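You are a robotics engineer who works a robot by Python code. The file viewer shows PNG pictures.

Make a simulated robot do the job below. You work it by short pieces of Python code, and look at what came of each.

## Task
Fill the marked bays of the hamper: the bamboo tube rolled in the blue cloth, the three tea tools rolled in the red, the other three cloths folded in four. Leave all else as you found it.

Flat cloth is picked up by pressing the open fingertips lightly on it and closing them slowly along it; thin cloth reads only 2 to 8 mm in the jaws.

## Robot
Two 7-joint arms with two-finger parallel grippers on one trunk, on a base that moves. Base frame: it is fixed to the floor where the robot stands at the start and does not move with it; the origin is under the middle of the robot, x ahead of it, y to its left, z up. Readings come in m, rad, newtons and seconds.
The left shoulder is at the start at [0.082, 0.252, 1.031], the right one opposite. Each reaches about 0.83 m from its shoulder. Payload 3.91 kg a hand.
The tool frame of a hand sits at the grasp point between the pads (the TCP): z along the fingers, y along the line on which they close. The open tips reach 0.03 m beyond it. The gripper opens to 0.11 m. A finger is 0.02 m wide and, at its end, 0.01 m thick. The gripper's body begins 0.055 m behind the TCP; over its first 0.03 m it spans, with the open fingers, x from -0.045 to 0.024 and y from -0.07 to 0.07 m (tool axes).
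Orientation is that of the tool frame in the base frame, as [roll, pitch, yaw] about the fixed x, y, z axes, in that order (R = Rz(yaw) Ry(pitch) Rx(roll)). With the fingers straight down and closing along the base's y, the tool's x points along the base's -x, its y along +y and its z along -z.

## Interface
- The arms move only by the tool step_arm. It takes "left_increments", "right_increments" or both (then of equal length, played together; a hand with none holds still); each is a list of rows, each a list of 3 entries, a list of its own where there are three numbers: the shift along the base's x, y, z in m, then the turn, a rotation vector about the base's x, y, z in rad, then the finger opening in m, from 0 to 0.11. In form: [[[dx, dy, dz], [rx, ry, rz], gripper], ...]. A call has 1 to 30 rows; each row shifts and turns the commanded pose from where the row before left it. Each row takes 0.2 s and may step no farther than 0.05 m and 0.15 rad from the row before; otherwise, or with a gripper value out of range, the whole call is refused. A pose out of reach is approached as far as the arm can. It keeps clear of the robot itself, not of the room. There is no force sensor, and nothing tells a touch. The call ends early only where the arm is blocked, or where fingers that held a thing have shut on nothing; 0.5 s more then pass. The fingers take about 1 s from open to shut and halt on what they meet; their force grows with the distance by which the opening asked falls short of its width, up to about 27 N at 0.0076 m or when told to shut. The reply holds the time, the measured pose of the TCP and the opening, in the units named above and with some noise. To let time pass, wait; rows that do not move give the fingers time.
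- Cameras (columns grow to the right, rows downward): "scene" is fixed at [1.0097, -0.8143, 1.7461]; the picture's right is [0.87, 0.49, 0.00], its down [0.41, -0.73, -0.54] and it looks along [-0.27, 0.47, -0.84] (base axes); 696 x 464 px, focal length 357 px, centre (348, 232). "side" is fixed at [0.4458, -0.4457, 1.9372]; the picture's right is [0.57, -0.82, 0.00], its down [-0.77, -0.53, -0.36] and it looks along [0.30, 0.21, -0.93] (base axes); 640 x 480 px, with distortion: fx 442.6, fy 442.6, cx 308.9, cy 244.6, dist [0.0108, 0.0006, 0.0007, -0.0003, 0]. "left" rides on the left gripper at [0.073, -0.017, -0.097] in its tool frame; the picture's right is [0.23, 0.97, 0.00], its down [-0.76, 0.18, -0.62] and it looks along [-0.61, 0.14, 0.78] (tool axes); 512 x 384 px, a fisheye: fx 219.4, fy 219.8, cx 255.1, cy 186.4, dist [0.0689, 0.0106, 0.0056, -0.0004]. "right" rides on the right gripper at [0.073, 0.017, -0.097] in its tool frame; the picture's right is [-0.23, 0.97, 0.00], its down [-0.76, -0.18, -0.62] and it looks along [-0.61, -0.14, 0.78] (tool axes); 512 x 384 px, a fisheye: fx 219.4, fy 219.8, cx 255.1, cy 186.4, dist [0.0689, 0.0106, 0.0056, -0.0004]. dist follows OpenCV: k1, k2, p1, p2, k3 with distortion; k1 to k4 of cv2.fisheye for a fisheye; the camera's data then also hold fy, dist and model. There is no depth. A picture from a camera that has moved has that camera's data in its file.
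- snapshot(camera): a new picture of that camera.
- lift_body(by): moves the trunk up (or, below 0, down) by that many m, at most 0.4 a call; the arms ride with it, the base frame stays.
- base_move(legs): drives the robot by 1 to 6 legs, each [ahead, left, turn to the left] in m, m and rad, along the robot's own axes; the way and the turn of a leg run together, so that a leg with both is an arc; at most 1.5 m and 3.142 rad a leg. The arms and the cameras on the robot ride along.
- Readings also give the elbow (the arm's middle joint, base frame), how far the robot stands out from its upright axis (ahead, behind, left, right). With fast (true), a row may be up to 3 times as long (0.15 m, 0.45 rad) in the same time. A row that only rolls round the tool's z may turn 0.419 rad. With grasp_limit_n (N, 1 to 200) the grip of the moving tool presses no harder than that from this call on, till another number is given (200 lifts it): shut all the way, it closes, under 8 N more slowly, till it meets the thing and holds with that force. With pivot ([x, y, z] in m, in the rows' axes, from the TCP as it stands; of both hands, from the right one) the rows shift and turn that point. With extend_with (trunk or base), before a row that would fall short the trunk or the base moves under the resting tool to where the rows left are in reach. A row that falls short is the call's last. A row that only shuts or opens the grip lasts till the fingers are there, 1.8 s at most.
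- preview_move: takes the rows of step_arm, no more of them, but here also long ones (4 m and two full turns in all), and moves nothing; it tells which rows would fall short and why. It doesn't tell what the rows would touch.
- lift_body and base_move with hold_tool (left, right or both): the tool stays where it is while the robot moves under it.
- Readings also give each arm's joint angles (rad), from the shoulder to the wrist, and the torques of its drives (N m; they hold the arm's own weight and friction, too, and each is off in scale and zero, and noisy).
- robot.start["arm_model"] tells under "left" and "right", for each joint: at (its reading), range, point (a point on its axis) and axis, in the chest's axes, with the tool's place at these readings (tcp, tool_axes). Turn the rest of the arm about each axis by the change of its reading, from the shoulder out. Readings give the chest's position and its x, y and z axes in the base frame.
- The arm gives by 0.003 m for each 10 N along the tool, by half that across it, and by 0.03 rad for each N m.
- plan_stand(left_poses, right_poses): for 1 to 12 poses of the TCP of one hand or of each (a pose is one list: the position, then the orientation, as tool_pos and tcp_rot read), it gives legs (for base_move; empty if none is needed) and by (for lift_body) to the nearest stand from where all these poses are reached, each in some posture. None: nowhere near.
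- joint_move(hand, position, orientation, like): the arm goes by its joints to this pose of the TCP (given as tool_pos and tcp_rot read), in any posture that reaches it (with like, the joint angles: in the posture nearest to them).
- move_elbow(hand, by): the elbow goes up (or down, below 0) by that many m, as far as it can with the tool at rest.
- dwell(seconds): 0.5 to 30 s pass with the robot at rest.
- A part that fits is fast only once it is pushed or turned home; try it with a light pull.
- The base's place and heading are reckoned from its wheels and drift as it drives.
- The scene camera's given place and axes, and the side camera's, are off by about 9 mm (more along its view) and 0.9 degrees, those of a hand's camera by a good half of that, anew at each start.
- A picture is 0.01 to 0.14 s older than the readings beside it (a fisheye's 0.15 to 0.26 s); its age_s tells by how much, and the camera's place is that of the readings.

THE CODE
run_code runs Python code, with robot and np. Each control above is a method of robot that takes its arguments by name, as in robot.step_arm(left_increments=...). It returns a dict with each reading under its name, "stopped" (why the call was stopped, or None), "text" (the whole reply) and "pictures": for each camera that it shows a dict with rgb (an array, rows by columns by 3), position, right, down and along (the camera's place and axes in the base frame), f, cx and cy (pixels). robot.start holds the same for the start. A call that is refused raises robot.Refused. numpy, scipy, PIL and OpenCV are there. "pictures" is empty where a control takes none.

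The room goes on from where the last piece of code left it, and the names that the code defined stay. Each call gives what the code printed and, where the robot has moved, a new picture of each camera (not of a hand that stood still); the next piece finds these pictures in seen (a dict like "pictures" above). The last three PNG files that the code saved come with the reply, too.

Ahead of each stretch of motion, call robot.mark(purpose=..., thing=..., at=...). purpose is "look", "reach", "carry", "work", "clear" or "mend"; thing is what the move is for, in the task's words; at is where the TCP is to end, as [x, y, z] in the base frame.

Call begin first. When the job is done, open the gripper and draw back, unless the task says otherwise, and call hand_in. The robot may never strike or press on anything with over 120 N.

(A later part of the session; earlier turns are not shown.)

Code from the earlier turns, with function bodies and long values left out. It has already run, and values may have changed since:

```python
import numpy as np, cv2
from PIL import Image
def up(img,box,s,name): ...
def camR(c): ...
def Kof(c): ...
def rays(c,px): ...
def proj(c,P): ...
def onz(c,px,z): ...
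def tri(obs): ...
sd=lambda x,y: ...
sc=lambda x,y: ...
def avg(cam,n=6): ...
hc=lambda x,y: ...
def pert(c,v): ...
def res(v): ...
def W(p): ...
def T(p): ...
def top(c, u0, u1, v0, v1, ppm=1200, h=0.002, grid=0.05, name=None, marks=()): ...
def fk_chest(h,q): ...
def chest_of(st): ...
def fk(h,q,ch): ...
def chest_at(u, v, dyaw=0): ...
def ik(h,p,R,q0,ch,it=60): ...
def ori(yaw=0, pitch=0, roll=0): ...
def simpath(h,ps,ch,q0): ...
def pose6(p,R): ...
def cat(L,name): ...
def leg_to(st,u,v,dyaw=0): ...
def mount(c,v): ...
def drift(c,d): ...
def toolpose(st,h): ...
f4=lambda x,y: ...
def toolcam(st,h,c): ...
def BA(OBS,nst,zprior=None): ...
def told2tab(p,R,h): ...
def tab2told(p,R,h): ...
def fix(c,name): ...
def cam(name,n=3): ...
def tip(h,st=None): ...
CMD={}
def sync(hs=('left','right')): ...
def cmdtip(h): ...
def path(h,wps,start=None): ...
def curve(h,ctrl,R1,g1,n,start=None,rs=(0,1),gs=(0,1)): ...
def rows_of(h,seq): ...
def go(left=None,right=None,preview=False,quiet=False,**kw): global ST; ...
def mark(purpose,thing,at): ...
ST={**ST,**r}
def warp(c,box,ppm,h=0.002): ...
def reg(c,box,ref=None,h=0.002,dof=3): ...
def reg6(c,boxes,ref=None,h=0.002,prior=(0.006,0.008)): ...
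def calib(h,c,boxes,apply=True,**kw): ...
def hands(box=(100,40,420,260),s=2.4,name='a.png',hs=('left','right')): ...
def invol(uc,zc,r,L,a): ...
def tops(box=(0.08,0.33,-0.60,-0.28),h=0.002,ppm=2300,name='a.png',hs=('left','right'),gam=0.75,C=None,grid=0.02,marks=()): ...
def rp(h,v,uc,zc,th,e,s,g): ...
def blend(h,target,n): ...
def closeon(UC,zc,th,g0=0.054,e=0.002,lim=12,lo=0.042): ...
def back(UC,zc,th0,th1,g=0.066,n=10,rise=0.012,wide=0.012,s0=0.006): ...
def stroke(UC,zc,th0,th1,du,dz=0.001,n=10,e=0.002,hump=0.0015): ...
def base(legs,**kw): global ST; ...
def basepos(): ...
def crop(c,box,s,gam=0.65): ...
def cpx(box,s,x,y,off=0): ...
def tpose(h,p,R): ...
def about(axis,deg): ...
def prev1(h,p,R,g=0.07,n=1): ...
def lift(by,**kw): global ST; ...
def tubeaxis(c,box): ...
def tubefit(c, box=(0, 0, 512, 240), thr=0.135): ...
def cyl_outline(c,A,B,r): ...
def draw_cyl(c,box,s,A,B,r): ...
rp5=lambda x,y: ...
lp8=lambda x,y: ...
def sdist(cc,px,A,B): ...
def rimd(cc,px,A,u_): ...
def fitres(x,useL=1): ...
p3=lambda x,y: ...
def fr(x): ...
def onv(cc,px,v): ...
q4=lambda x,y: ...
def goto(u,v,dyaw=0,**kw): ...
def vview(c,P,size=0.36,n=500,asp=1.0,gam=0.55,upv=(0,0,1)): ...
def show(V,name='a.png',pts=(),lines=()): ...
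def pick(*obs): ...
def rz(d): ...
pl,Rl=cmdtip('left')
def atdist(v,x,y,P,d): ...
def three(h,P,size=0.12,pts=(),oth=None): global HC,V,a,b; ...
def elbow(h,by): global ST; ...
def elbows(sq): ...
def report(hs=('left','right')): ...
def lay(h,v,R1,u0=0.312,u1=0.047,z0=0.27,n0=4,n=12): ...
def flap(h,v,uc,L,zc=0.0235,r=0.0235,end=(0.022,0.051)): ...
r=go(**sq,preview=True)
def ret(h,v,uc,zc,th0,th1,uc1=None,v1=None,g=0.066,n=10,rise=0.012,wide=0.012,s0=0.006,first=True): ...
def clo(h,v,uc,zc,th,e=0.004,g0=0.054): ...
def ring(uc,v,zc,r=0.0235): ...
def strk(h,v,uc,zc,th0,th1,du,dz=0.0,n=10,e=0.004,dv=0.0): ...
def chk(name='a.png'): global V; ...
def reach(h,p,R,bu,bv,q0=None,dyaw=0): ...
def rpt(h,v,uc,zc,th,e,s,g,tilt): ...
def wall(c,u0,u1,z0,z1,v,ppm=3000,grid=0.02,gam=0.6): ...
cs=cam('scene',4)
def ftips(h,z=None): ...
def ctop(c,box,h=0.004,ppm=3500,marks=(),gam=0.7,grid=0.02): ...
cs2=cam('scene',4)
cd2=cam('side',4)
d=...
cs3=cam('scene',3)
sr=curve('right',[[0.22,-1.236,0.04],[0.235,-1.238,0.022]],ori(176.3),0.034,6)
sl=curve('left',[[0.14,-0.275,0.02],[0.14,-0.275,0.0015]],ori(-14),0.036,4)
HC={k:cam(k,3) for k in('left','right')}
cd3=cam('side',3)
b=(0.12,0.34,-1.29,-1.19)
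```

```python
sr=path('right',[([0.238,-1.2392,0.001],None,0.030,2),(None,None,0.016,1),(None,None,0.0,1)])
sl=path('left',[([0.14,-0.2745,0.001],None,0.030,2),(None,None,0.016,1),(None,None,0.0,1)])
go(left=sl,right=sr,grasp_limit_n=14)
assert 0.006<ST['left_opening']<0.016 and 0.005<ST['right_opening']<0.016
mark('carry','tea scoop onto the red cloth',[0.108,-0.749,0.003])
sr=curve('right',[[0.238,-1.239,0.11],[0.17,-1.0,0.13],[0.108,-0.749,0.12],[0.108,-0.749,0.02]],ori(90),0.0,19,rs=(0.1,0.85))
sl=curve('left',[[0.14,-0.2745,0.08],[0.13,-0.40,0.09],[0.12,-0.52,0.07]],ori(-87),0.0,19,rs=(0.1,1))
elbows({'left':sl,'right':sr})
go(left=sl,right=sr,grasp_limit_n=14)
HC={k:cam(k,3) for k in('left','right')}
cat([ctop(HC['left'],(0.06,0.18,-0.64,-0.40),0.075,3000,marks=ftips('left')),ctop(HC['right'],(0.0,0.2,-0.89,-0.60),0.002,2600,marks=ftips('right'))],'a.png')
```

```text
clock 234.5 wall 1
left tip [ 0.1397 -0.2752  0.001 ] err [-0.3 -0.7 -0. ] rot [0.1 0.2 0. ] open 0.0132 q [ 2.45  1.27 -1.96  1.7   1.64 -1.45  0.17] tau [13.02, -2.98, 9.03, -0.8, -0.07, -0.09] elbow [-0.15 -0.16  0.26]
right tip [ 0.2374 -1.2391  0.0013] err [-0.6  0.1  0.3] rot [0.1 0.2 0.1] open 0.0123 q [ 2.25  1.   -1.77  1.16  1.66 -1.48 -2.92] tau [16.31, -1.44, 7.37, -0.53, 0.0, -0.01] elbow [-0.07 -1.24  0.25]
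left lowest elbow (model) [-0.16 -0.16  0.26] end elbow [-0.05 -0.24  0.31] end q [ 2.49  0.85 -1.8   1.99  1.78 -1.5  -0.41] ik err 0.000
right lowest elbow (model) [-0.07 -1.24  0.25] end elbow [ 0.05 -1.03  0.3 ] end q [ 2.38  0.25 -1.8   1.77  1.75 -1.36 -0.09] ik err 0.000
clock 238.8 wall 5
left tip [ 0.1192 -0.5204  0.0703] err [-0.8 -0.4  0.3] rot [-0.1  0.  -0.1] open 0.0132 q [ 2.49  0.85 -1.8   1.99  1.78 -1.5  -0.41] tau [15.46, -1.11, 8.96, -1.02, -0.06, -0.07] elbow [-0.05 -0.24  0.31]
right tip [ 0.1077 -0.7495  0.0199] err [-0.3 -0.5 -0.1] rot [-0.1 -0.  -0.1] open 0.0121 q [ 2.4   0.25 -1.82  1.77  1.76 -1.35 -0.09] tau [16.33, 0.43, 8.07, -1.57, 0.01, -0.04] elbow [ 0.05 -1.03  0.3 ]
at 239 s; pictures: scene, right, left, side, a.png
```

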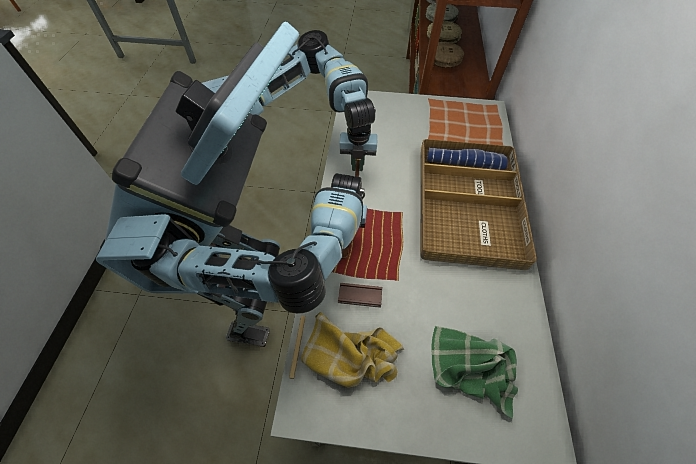

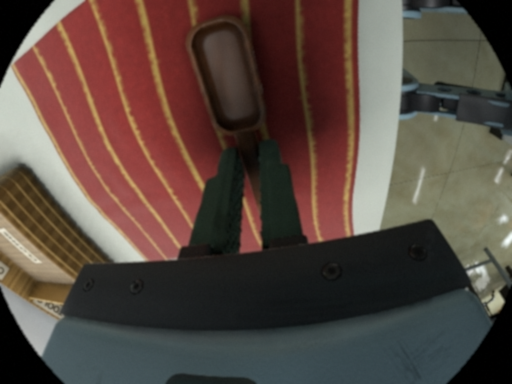

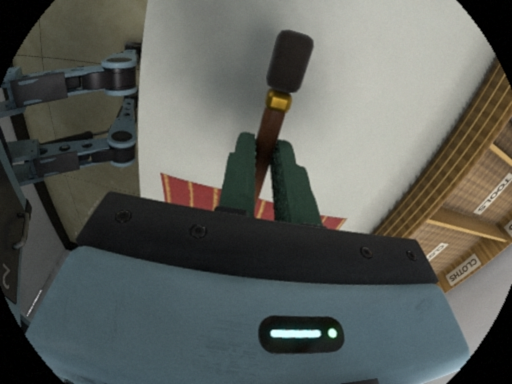

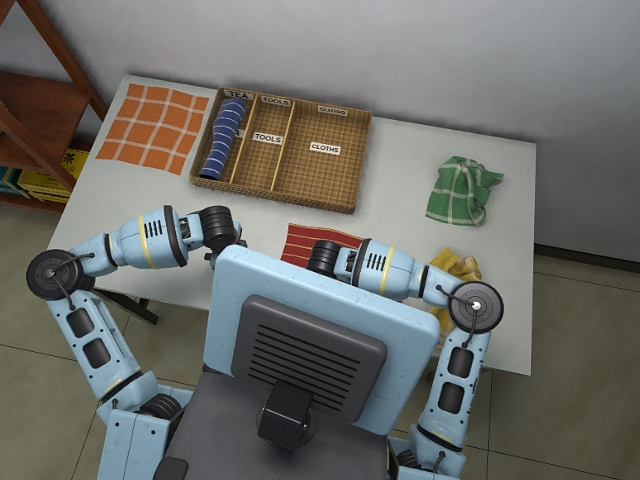

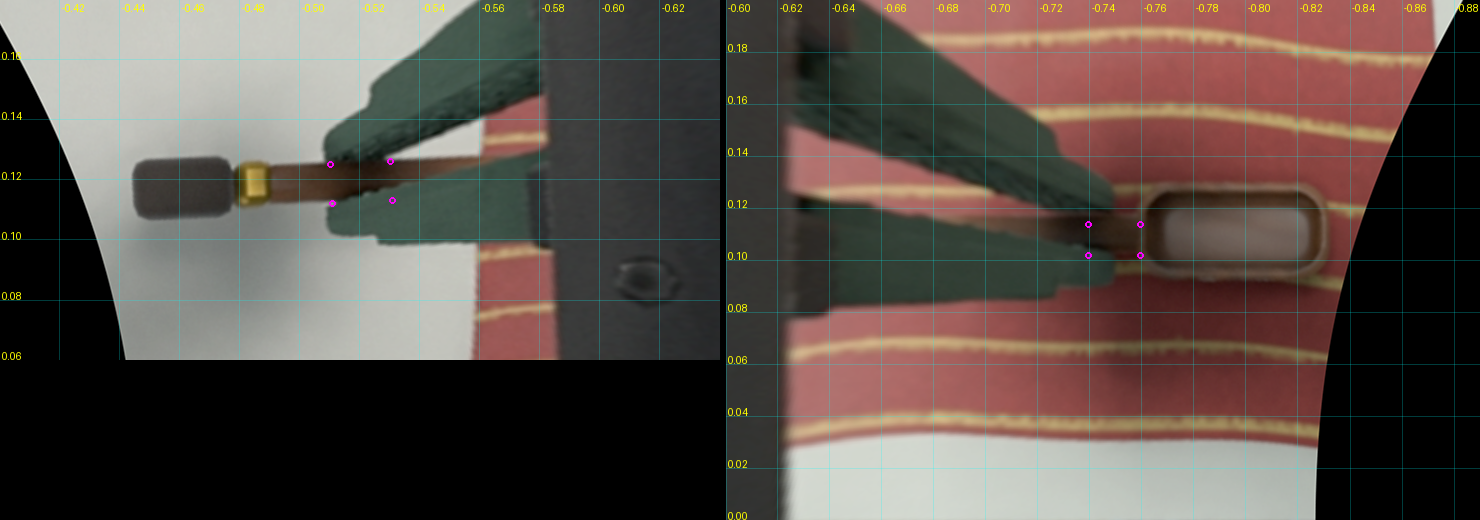

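```python
go(right=path('right',[([0.108,-0.749,0.004],None,0.0,2),(None,None,0.018,1),(None,None,0.026,1)]),grasp_limit_n=14)
mark('reach','flat tea stick, while the brush is carried to the red cloth',[0.0225,-1.085,0.002])
sr=curve('right',[[0.108,-0.75,0.08],[0.07,-0.92,0.11],[0.0225,-1.075,0.10],[0.0225,-1.08,0.03]],ori(90),0.026,15)
sl=[(cmdtip('left')[0],cmdtip('left')[1],0.0)]*5+curve('left',[[0.125,-0.66,0.075],[0.1285,-0.735,0.06],[0.1285,-0.735,0.028]],ori(-87),0.0,10)
go(left=sl,right=sr,grasp_limit_n=14)
HC={k:cam(k,3) for k in('left','right')}
cat([ctop(HC['left'],(0.02,0.2,-0.86,-0.60),0.007,2800,marks=ftips('left')),ctop(HC['right'],(-0.02,0.1,-1.19,-0.98),0.004,3200,marks=ftips('right'))],'a.png')
```

```text
clock 240.1 wall 2
right tip [ 0.1075 -0.7497  0.0036] err [-0.5 -0.7 -0.4] rot [-0.2  0.1 -0.1] open 0.0262 q [ 2.37  0.24 -1.83  1.77  1.73 -1.33 -0.09] tau [16.68, 0.56, 8.01, -1.07, 0.02, -0.05] elbow [ 0.05 -1.03  0.29]
clock 243.6 wall 3
left tip [ 0.1282 -0.7359  0.0281] err [-0.3 -0.9  0.1] rot [-0.  0. -0.] open 0.0132 q [ 2.38  0.23 -1.78  1.68  1.76 -1.39 -0.11] tau [18.45, 2.46, 8.9, -0.88, -0.12, -0.01] elbow [ 0.05 -0.42  0.3 ]
right tip [ 0.0223 -1.0808  0.0302] err [-0.2 -0.8  0.2] rot [-0.2 -0.1 -0.3] open 0.0262 q [ 2.5   1.37 -1.88  2.33  1.63 -1.54 -0.61] tau [8.23, -3.37, 6.94, -0.19, -0.07, -0.01] elbow [-0.18 -1.3   0.26]
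at 244 s; pictures: scene, right, left, side, a.png
```

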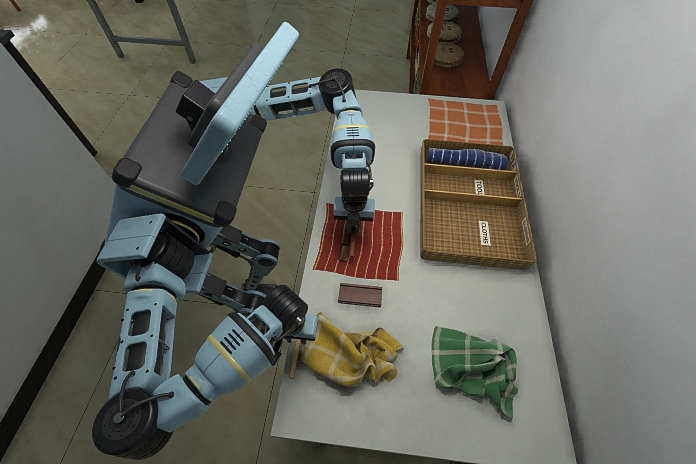

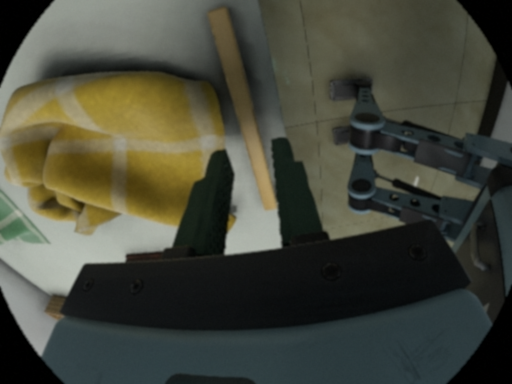

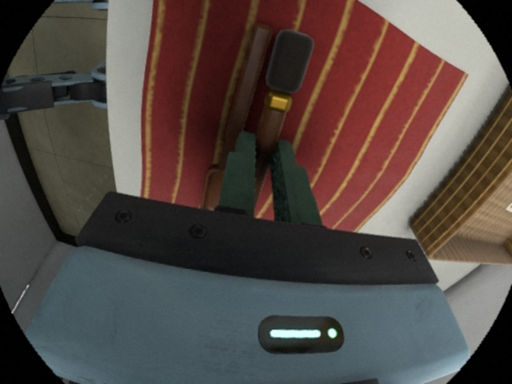

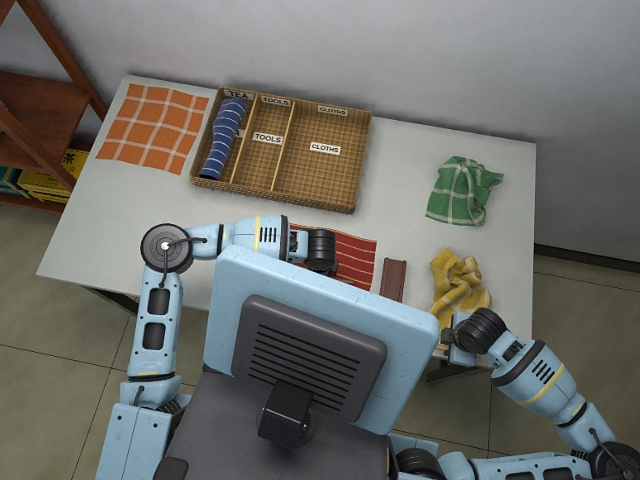

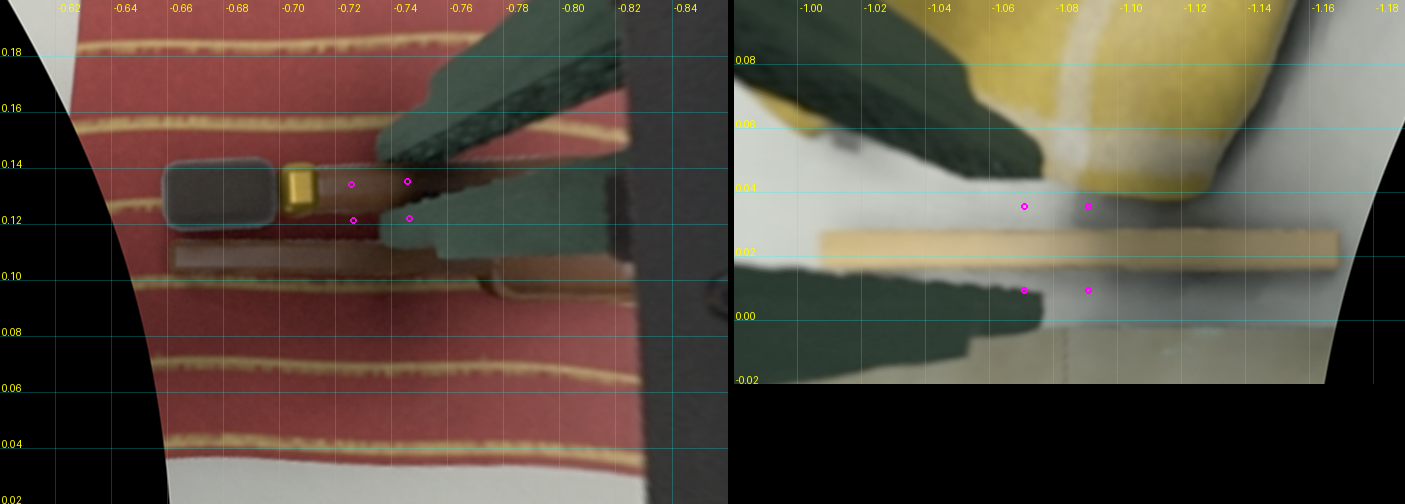

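```python
mark('carry','tea brush onto the red cloth',[0.129,-0.735,0.01])
sl=path('left',[([0.129,-0.735,0.0105],None,0.0,2),(None,None,0.0,1),([0.130,-0.735,0.0105],None,0.019,1),([0.131,-0.735,0.011],None,0.024,1)])
sr=path('right',[([0.022,-1.07,0.016],None,0.021,1),([0.022,-1.07,0.0005],None,0.021,2),(None,None,0.014,1),(None,None,0.0,1)])
go(left=sl,right=sr,grasp_limit_n=14)
assert 0.006<ST['right_opening']<0.015
mark('carry','flat tea stick onto the red cloth',[0.107,-0.725,0.012])
sl=curve('left',[[0.131,-0.735,0.07],[0.09,-0.62,0.08],[0.04,-0.55,0.06]],ori(-90),0.026,11)
sr=curve('right',[[0.02,-1.07,0.10],[0.06,-0.92,0.10],[0.107,-0.73,0.09],[0.107,-0.725,0.032]],ori(90),0.0,15)
go(left=sl,right=sr,grasp_limit_n=14)
HC={k:cam(k,3) for k in('left','right')}
cat([ctop(HC['right'],(0.02,0.2,-0.86,-0.60),0.007,2800,marks=ftips('right')),ctop(cam('scene'),(0.0,0.2,-0.88,-0.60),0.007,2600)],'a.png')
```

```text
clock 245.9 wall 4
left tip [ 0.1306 -0.7357  0.0109] err [-0.4 -0.7 -0.1] rot [-0.1  0.  -0. ] open 0.0242 q [ 2.35  0.23 -1.8   1.67  1.73 -1.37 -0.11] tau [18.43, 1.64, 9.33, -1.44, -0.07, -0.1] elbow [ 0.05 -0.42  0.29]
right tip [ 2.1200e-02 -1.0705e+00 -1.0000e-04] err [-0.8 -0.5 -0.6] rot [-0.1 -0.1 -0.3] open 0.0112 q [ 2.42  1.34 -1.91  2.35  1.55 -1.47 -0.57] tau [8.94, -3.11, 6.82, 0.26, 0.03, -0.05] elbow [-0.17 -1.3   0.25]
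clock 249.5 wall 4
left tip [ 0.0392 -0.5512  0.0599] err [-0.8 -1.2 -0.1] rot [-0.2 -0.1  0.1] open 0.0242 q [ 2.52  0.86 -1.8   2.28  1.77 -1.45 -0.19] tau [14.16, 0.11, 8.42, -1.38, 0.04, -0.16] elbow [-0.05 -0.24  0.31]
right tip [ 0.1069 -0.7257  0.0316] err [-0.1 -0.7 -0.4] rot [ 0.2 -0.2 -0.1] open 0.0112 q [ 2.41  0.18 -1.8   1.72  1.79 -1.35 -0.08] tau [17.22, 0.89, 7.87, -1.43, -0.07, 0.02] elbow [ 0.05 -1.01  0.31]
at 249 s; pictures: scene, right, left, side, a.png
```

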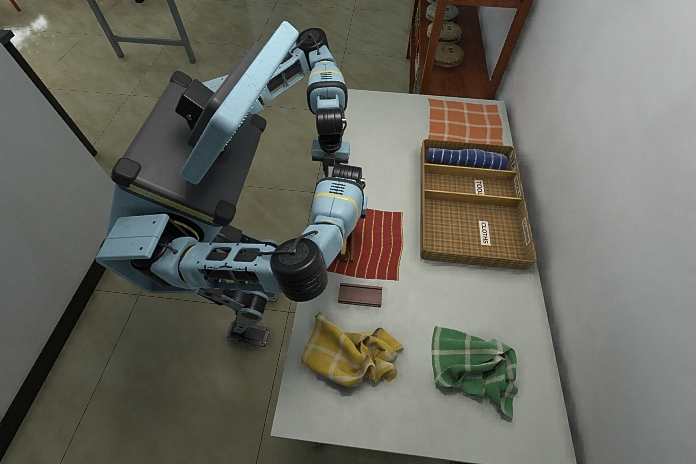

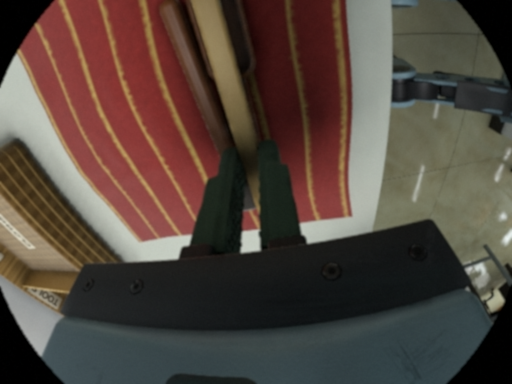

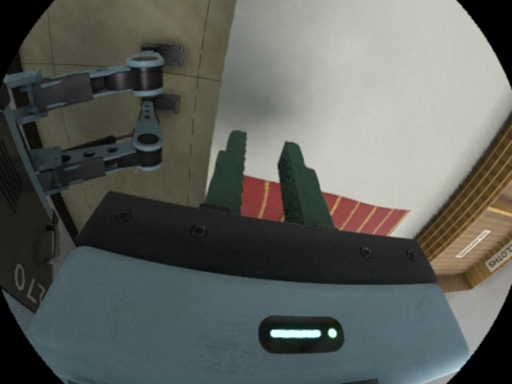

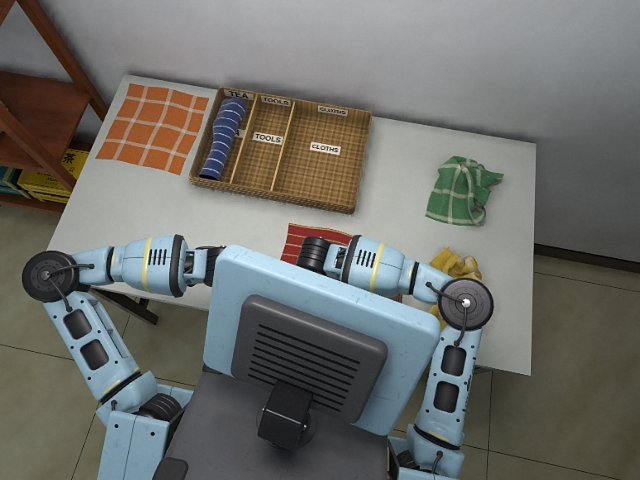

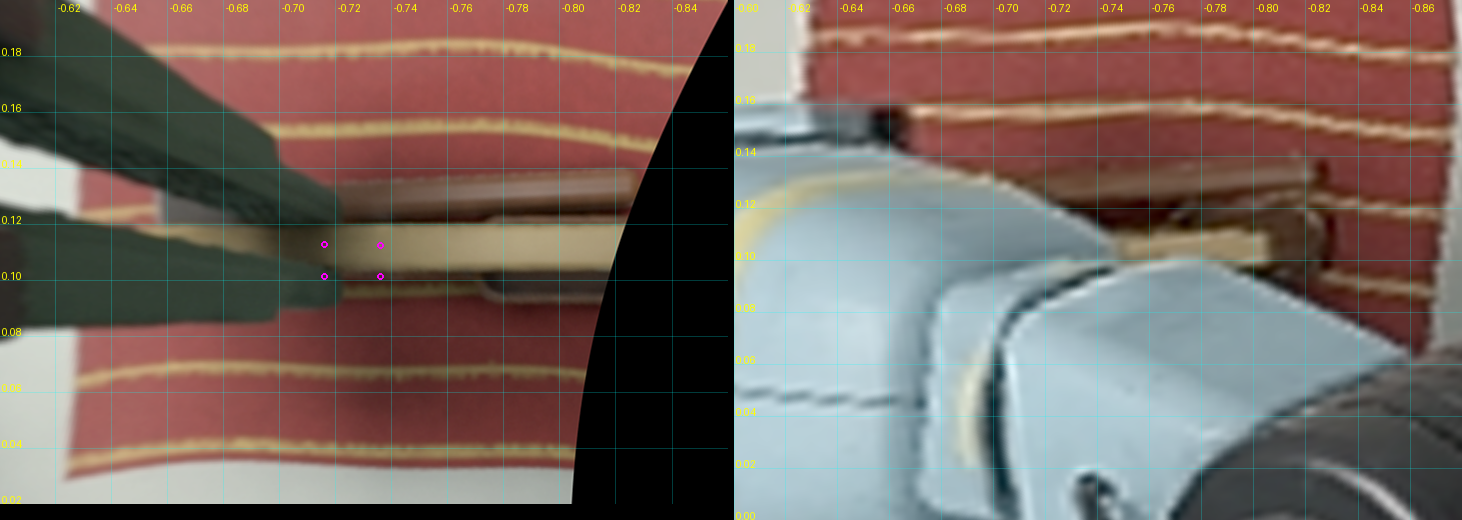

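```python
go(right=path('right',[([0.1075,-0.725,0.0165],None,0.0,2),([0.1065,-0.725,0.0165],None,0.016,1),([0.104,-0.725,0.017],None,0.022,1)]),grasp_limit_n=14)
mark('reach','near edge of the red cloth',[0.047,-0.743,0.0])
sr=curve('right',[[0.102,-0.727,0.05],[0.06,-0.80,0.05],[0.045,-0.815,0.014]],ori(90),0.022,8)
sl=curve('left',[[0.045,-0.64,0.055],[0.049,-0.672,0.014]],ori(-90),0.024,8)
go(left=sl,right=sr)
HC={k:cam(k,3) for k in('left','right')}
cat([ctop(HC[h],(0.0,0.17,-0.88,-0.60),0.002,2700,marks=ftips(h)) for h in('left','right')],'a.png')
```

```text
clock 250.6 wall 2
right tip [ 0.1037 -0.7263  0.0169] err [-0.3 -1.3 -0.1] rot [ 0.3 -0.2 -0.1] open 0.0224 q [ 2.39  0.18 -1.82  1.73  1.76 -1.33 -0.07] tau [16.17, 0.53, 7.87, -0.98, -0.05, 0.05] elbow [ 0.05 -1.01  0.3 ]
clock 252.7 wall 1
left tip [ 0.0483 -0.6729  0.0138] err [-0.7 -0.9 -0.2] rot [-0.   0.   0.1] open 0.0242 q [ 2.41  0.45 -1.81  2.1   1.69 -1.35  0.04] tau [16.83, 1.49, 8.65, -0.75, -0.17, -0.04] elbow [ 0.03 -0.35  0.3 ]
right tip [ 0.044  -0.8155  0.0144] err [-1.  -0.5  0.4] rot [-0.1 -0.1 -0.1] open 0.0224 q [ 2.44  0.46 -1.85  2.13  1.7  -1.31  0.05] tau [14.44, -0.19, 7.41, -1.2, 0.08, -0.14] elbow [ 0.03 -1.1   0.31]
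at 253 s; pictures: scene, right, left, side, a.png
```

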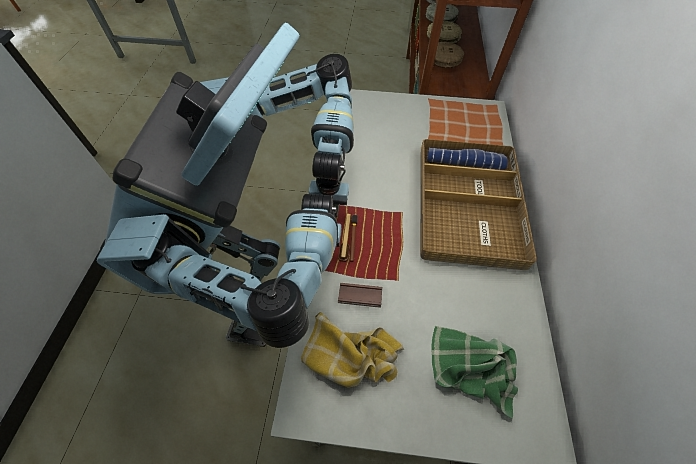

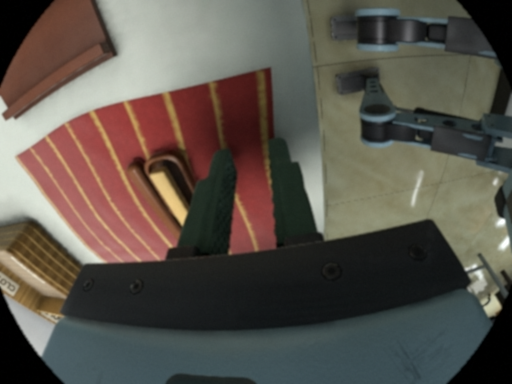

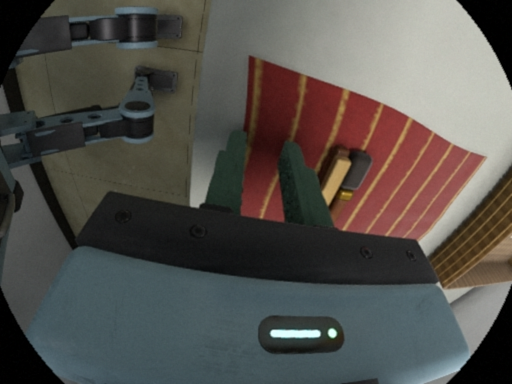

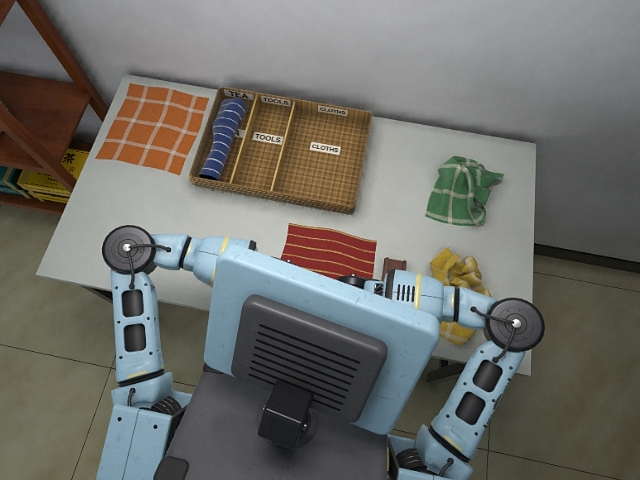

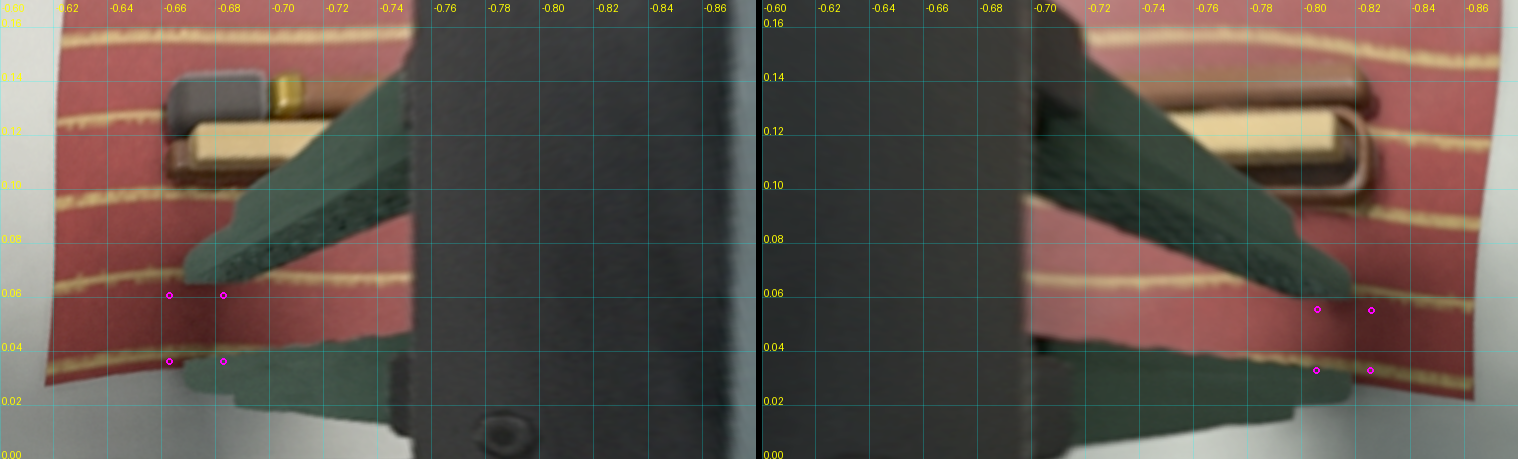

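```python
mark('reach','near edge of the red cloth',[0.05,-0.743,0.0])
go(left=path('left',[([0.054,-0.672,0.003],None,0.024,1),([0.054,-0.672,-0.0005],None,0.024,1)]),
   right=path('right',[([0.0475,-0.815,0.003],None,0.0224,1),([0.0475,-0.815,-0.0002],None,0.0224,1)]))
```

```text
clock 253.3 wall 2
left tip [ 5.390e-02 -6.724e-01  5.000e-04] err [-0.1 -0.4  1. ] rot [-0.1 -0.1  0.1] open 0.0242 q [ 2.38  0.44 -1.83  2.08  1.66 -1.33  0.03] tau [15.46, 0.56, 7.91, -0.32, -0.04, 0.0] elbow [ 0.03 -0.35  0.29]
right tip [ 0.0473 -0.8159  0.0009] err [-0.2 -0.9  1.1] rot [-0.1  0.  -0.1] open 0.0222 q [ 2.42  0.45 -1.88  2.12  1.67 -1.29  0.05] tau [14.05, -0.5, 6.76, -0.78, 0.03, -0.03] elbow [ 0.03 -1.1   0.3 ]
at 253 s; pictures: scene, right, left, side
```

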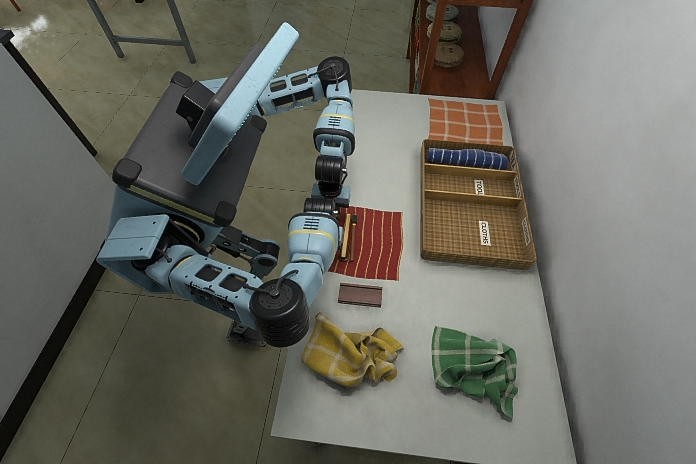

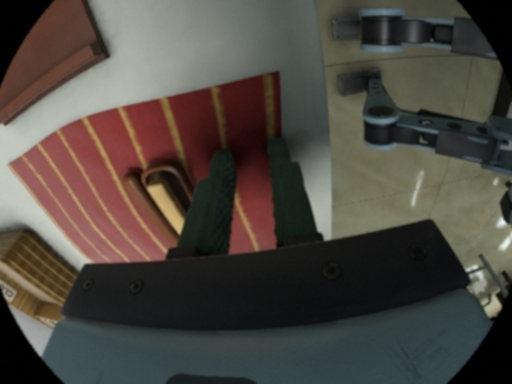

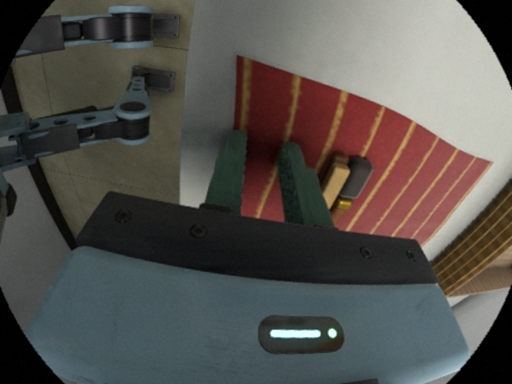

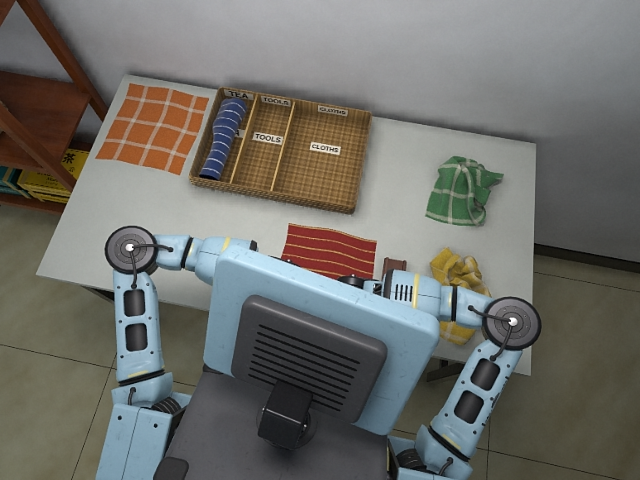

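```python
def pinchseq(h,d,dz=-0.0005,shift=0.008,n=4):
    p,R=cmdtip(h); g=CMD[h][2]; d=np.array([d[0],d[1],0.])
    gs=list(np.linspace(g,0.006,n+1)[1:])+[0.0]
    return [(p+d*shift*(1-gg/g)+[0,0,dz],R,float(gg)) for gg in gs]
go(left=pinchseq('left',(1,0)),right=pinchseq('right',(1,0)),grasp_limit_n=200)
assert all(0.0012<ST[h+'_opening']<0.009 for h in('left','right'))
mark('work','red cloth over the tea tools',[0.136,-0.743,0.026])
pl=[(0.064,0.010),(0.070,0.022),(0.082,0.033),(0.097,0.038),(0.112,0.037),(0.126,0.032),(0.138,0.026)]
go(left=[(np.array([u,-0.672,z]),ori(-90),0.0) for u,z in pl],right=[(np.array([u-0.006+0.003*i/6,-0.815,z]),ori(90),0.0) for i,(u,z) in enumerate(pl)],grasp_limit_n=200)
HC=hands(box=(60,0,460,280),s=2.0,name='b.png')
cs=cam('scene',4)
show([vview(cs,[0.12,-0.76,0.01],0.26,700,1.0)],'a.png')
```

```text
clock 254.7 wall 7
left tip [ 6.140e-02 -6.729e-01  5.000e-04] err [-0.6 -0.9  1.5] rot [-0.2  0.1 -0.1] open 0.0 q [ 2.37  0.44 -1.83  2.06  1.66 -1.33  0.  ] tau [15.22, 1.59, 7.5, -1.17, -0.14, -0.16] elbow [ 0.03 -0.35  0.29]
right tip [ 5.490e-02 -8.154e-01  3.000e-04] err [-0.6 -0.4  1. ] rot [ 0.  0. -0.] open 0.004 q [ 2.42  0.45 -1.88  2.09  1.68 -1.29  0.02] tau [14.05, -0.43, 6.66, -1.1, -0.06, -0.19] elbow [ 0.03 -1.09  0.3 ]
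Traceback (most recent call last):
  File "code127", line 6, in <module>
    assert all(0.0012<ST[h+'_opening']<0.009 for h in('left','right'))
           ~~~^^^^^^^^^^^^^^^^^^^^^^^^^^^^^^^^^^^^^^^^^^^^^^^^^^^^^^^^
AssertionError
at 255 s; pictures: scene, right, left, side
```

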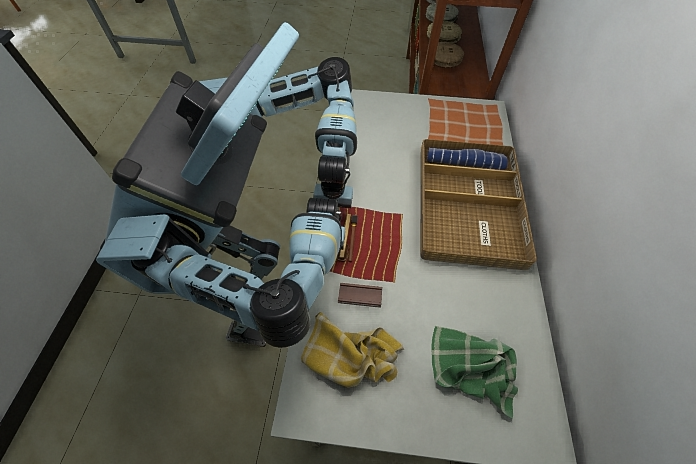

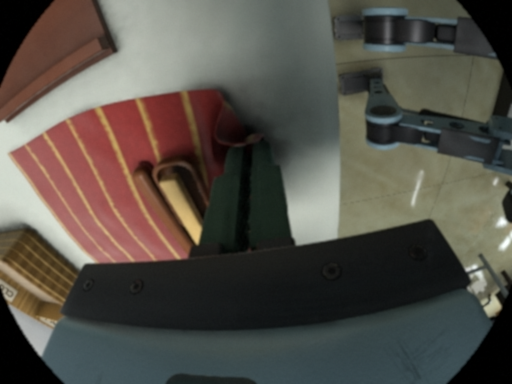

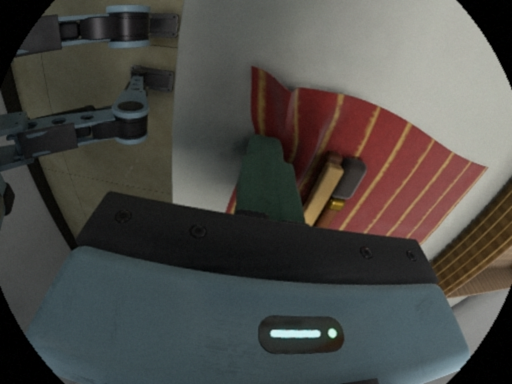

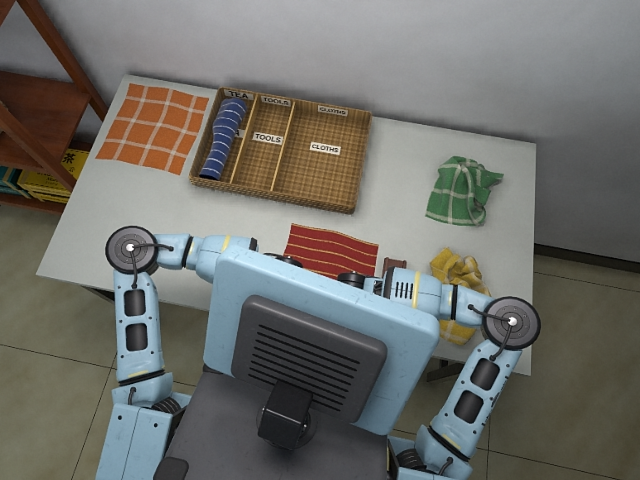

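```python
HC=hands(box=(160,40,400,240),s=3.3,name='b.png')
cat([ctop(HC[h],(0.0,0.17,-0.88,-0.60),0.002,2700,marks=ftips(h)) for h in('left','right')],'a.png')
```

```text
at 255 s; pictures: b.png, a.png
```

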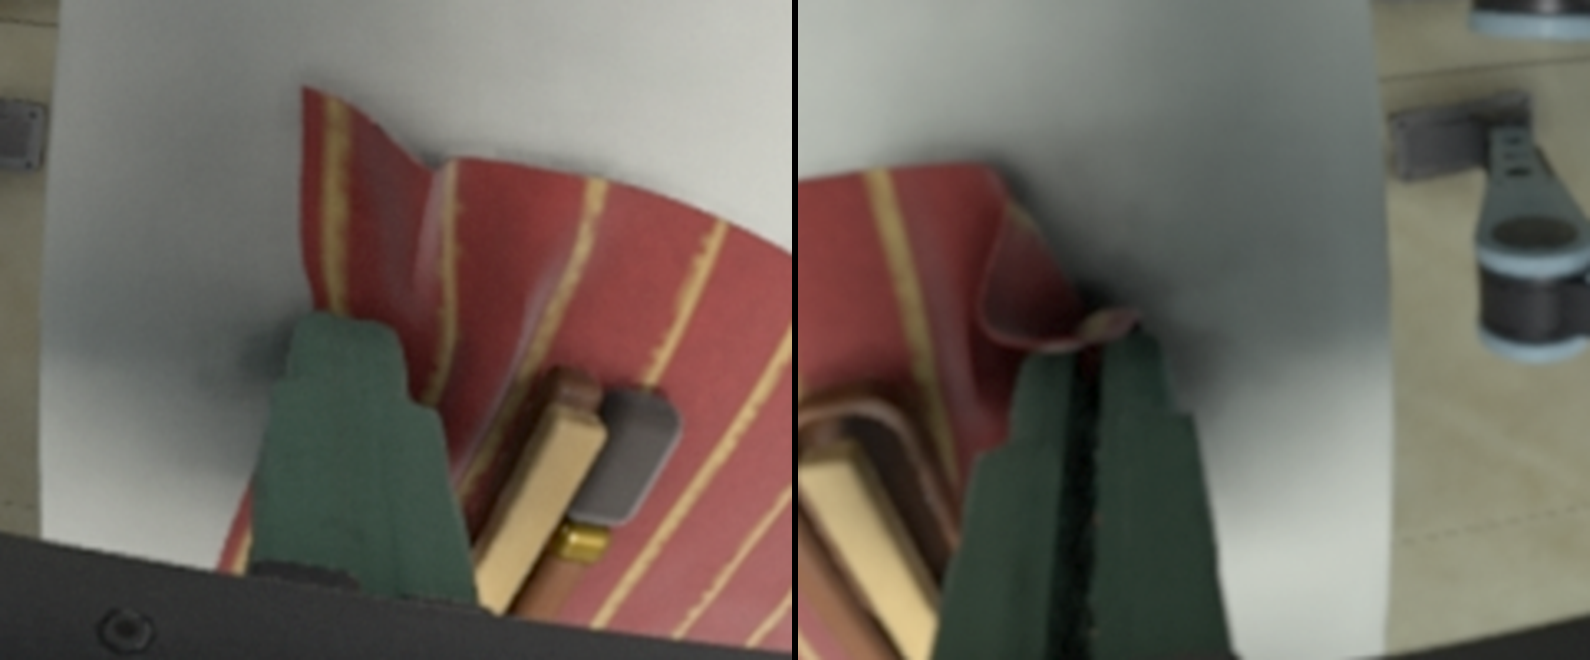

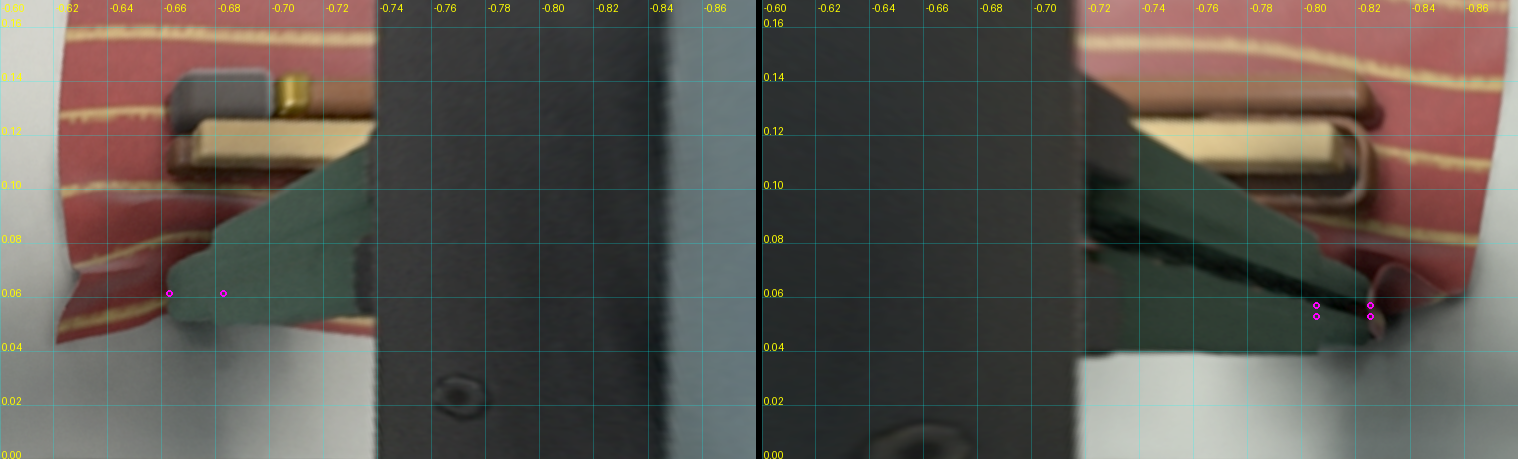

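```python
mark('mend','near edge of the red cloth',[0.058,-0.672,0.0])
go(left=path('left',[([0.0555,-0.672,-0.001],None,0.028,3),([0.0555,-0.672,-0.0022],ori(-90,-0.8),0.028,1)]))
HC['left']=cam('left')
cat([crop(HC['left'],(160,30,400,230),3.3),ctop(HC['left'],(0.0,0.17,-0.78,-0.60),0.002,3500,marks=ftips('left'))],'a.png')
```

```text
clock 255.7 wall 6
left tip [ 5.580e-02 -6.734e-01  6.000e-04] err [ 0.3 -1.4  2.8] rot [ 0.1 -0.3  0. ] open 0.0275 q [ 2.37  0.44 -1.83  2.07  1.67 -1.34  0.02] tau [14.27, 0.23, 7.03, -0.57, 0.14, -0.2] elbow [ 0.03 -0.36  0.29]
at 256 s; pictures: scene, left, side, a.png
```

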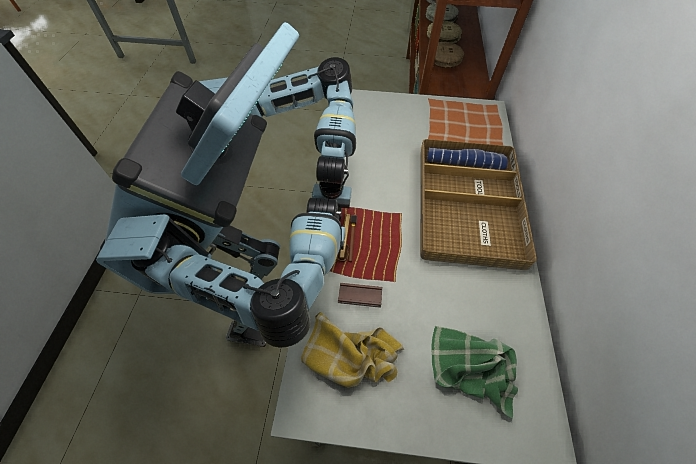

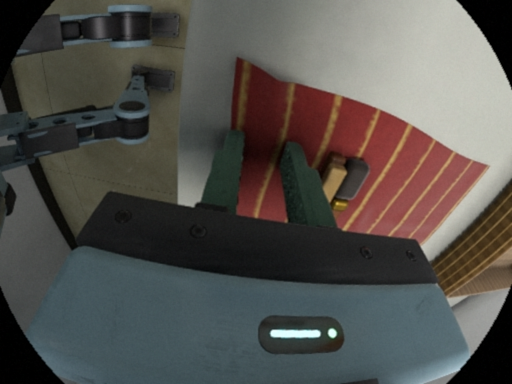

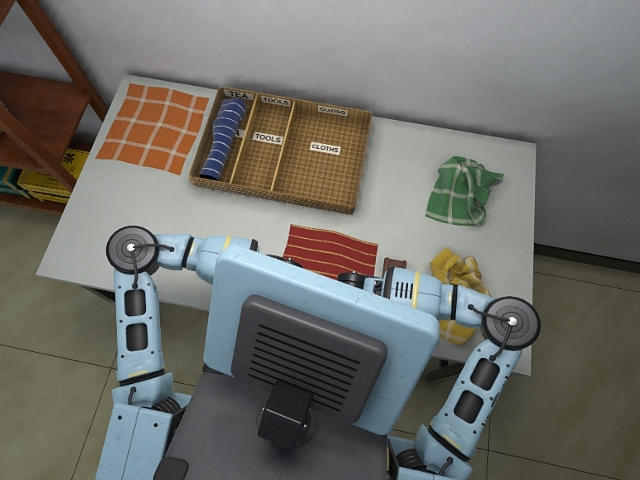

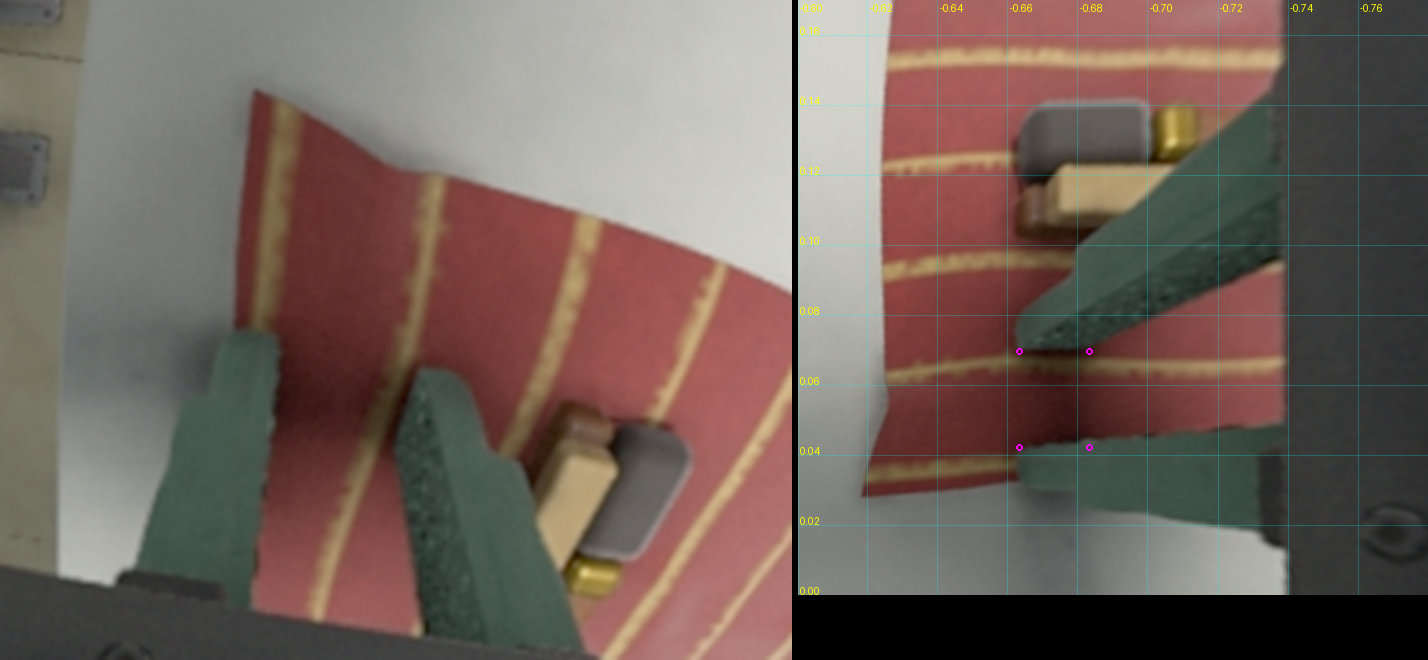

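```python
go(left=pinchseq('left',(1,0),dz=0.0,shift=0.005,n=5),grasp_limit_n=200)
HC['left']=cam('left'); crop(HC['left'],(160,30,400,230),3.3).save('a.png')
assert all(0.0012<ST[h+'_opening']<0.009 for h in('left','right'))
mark('work','red cloth over the tea tools',[0.136,-0.743,0.026])
pl=[(0.063,0.010),(0.070,0.022),(0.082,0.032),(0.097,0.036),(0.112,0.036),(0.126,0.031),(0.136,0.026)]
go(left=[(np.array([u,-0.672,z]),ori(-90),0.0) for u,z in pl],right=[(np.array([u-0.006+0.003*i/6,-0.815,z]),ori(90),0.0) for i,(u,z) in enumerate(pl)],grasp_limit_n=200)
HC=hands(box=(60,0,460,280),s=2.0,name='b.png')
cs=cam('scene',4)
show([vview(cs,[0.12,-0.76,0.01],0.26,700,1.0)],'c.png')
```

```text
clock 258.3 wall 13
left tip [ 5.960e-02 -6.735e-01  3.000e-04] err [-0.9 -1.5  2.5] rot [-0.1 -0.1  0.1] open 0.0018 q [ 2.37  0.44 -1.82  2.05  1.67 -1.34  0.  ] tau [14.88, 0.96, 7.31, -0.75, -0.17, -0.16] elbow [ 0.03 -0.36  0.29]
clock 260.3 wall 11
left tip [ 0.1351 -0.6729  0.026 ] err [-0.9 -0.9 -0. ] rot [-0.  -0.2 -0. ] open 0.0018 q [ 2.38  0.41 -1.79  1.78  1.74 -1.4  -0.23] tau [18.4, 1.92, 8.89, -1.28, -0.13, 0.0] elbow [ 0.03 -0.37  0.29]
right tip [ 0.1317 -0.8157  0.026 ] err [-1.3 -0.7 -0. ] rot [-0.2 -0.3 -0.1] open 0.0018 q [ 2.42  0.42 -1.85  1.82  1.76 -1.35 -0.22] tau [16.37, 0.04, 7.89, -1.46, -0.03, -0.02] elbow [ 0.04 -1.08  0.31]
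at 260 s; pictures: scene, right, left, side, a.png, b.png, c.png
```

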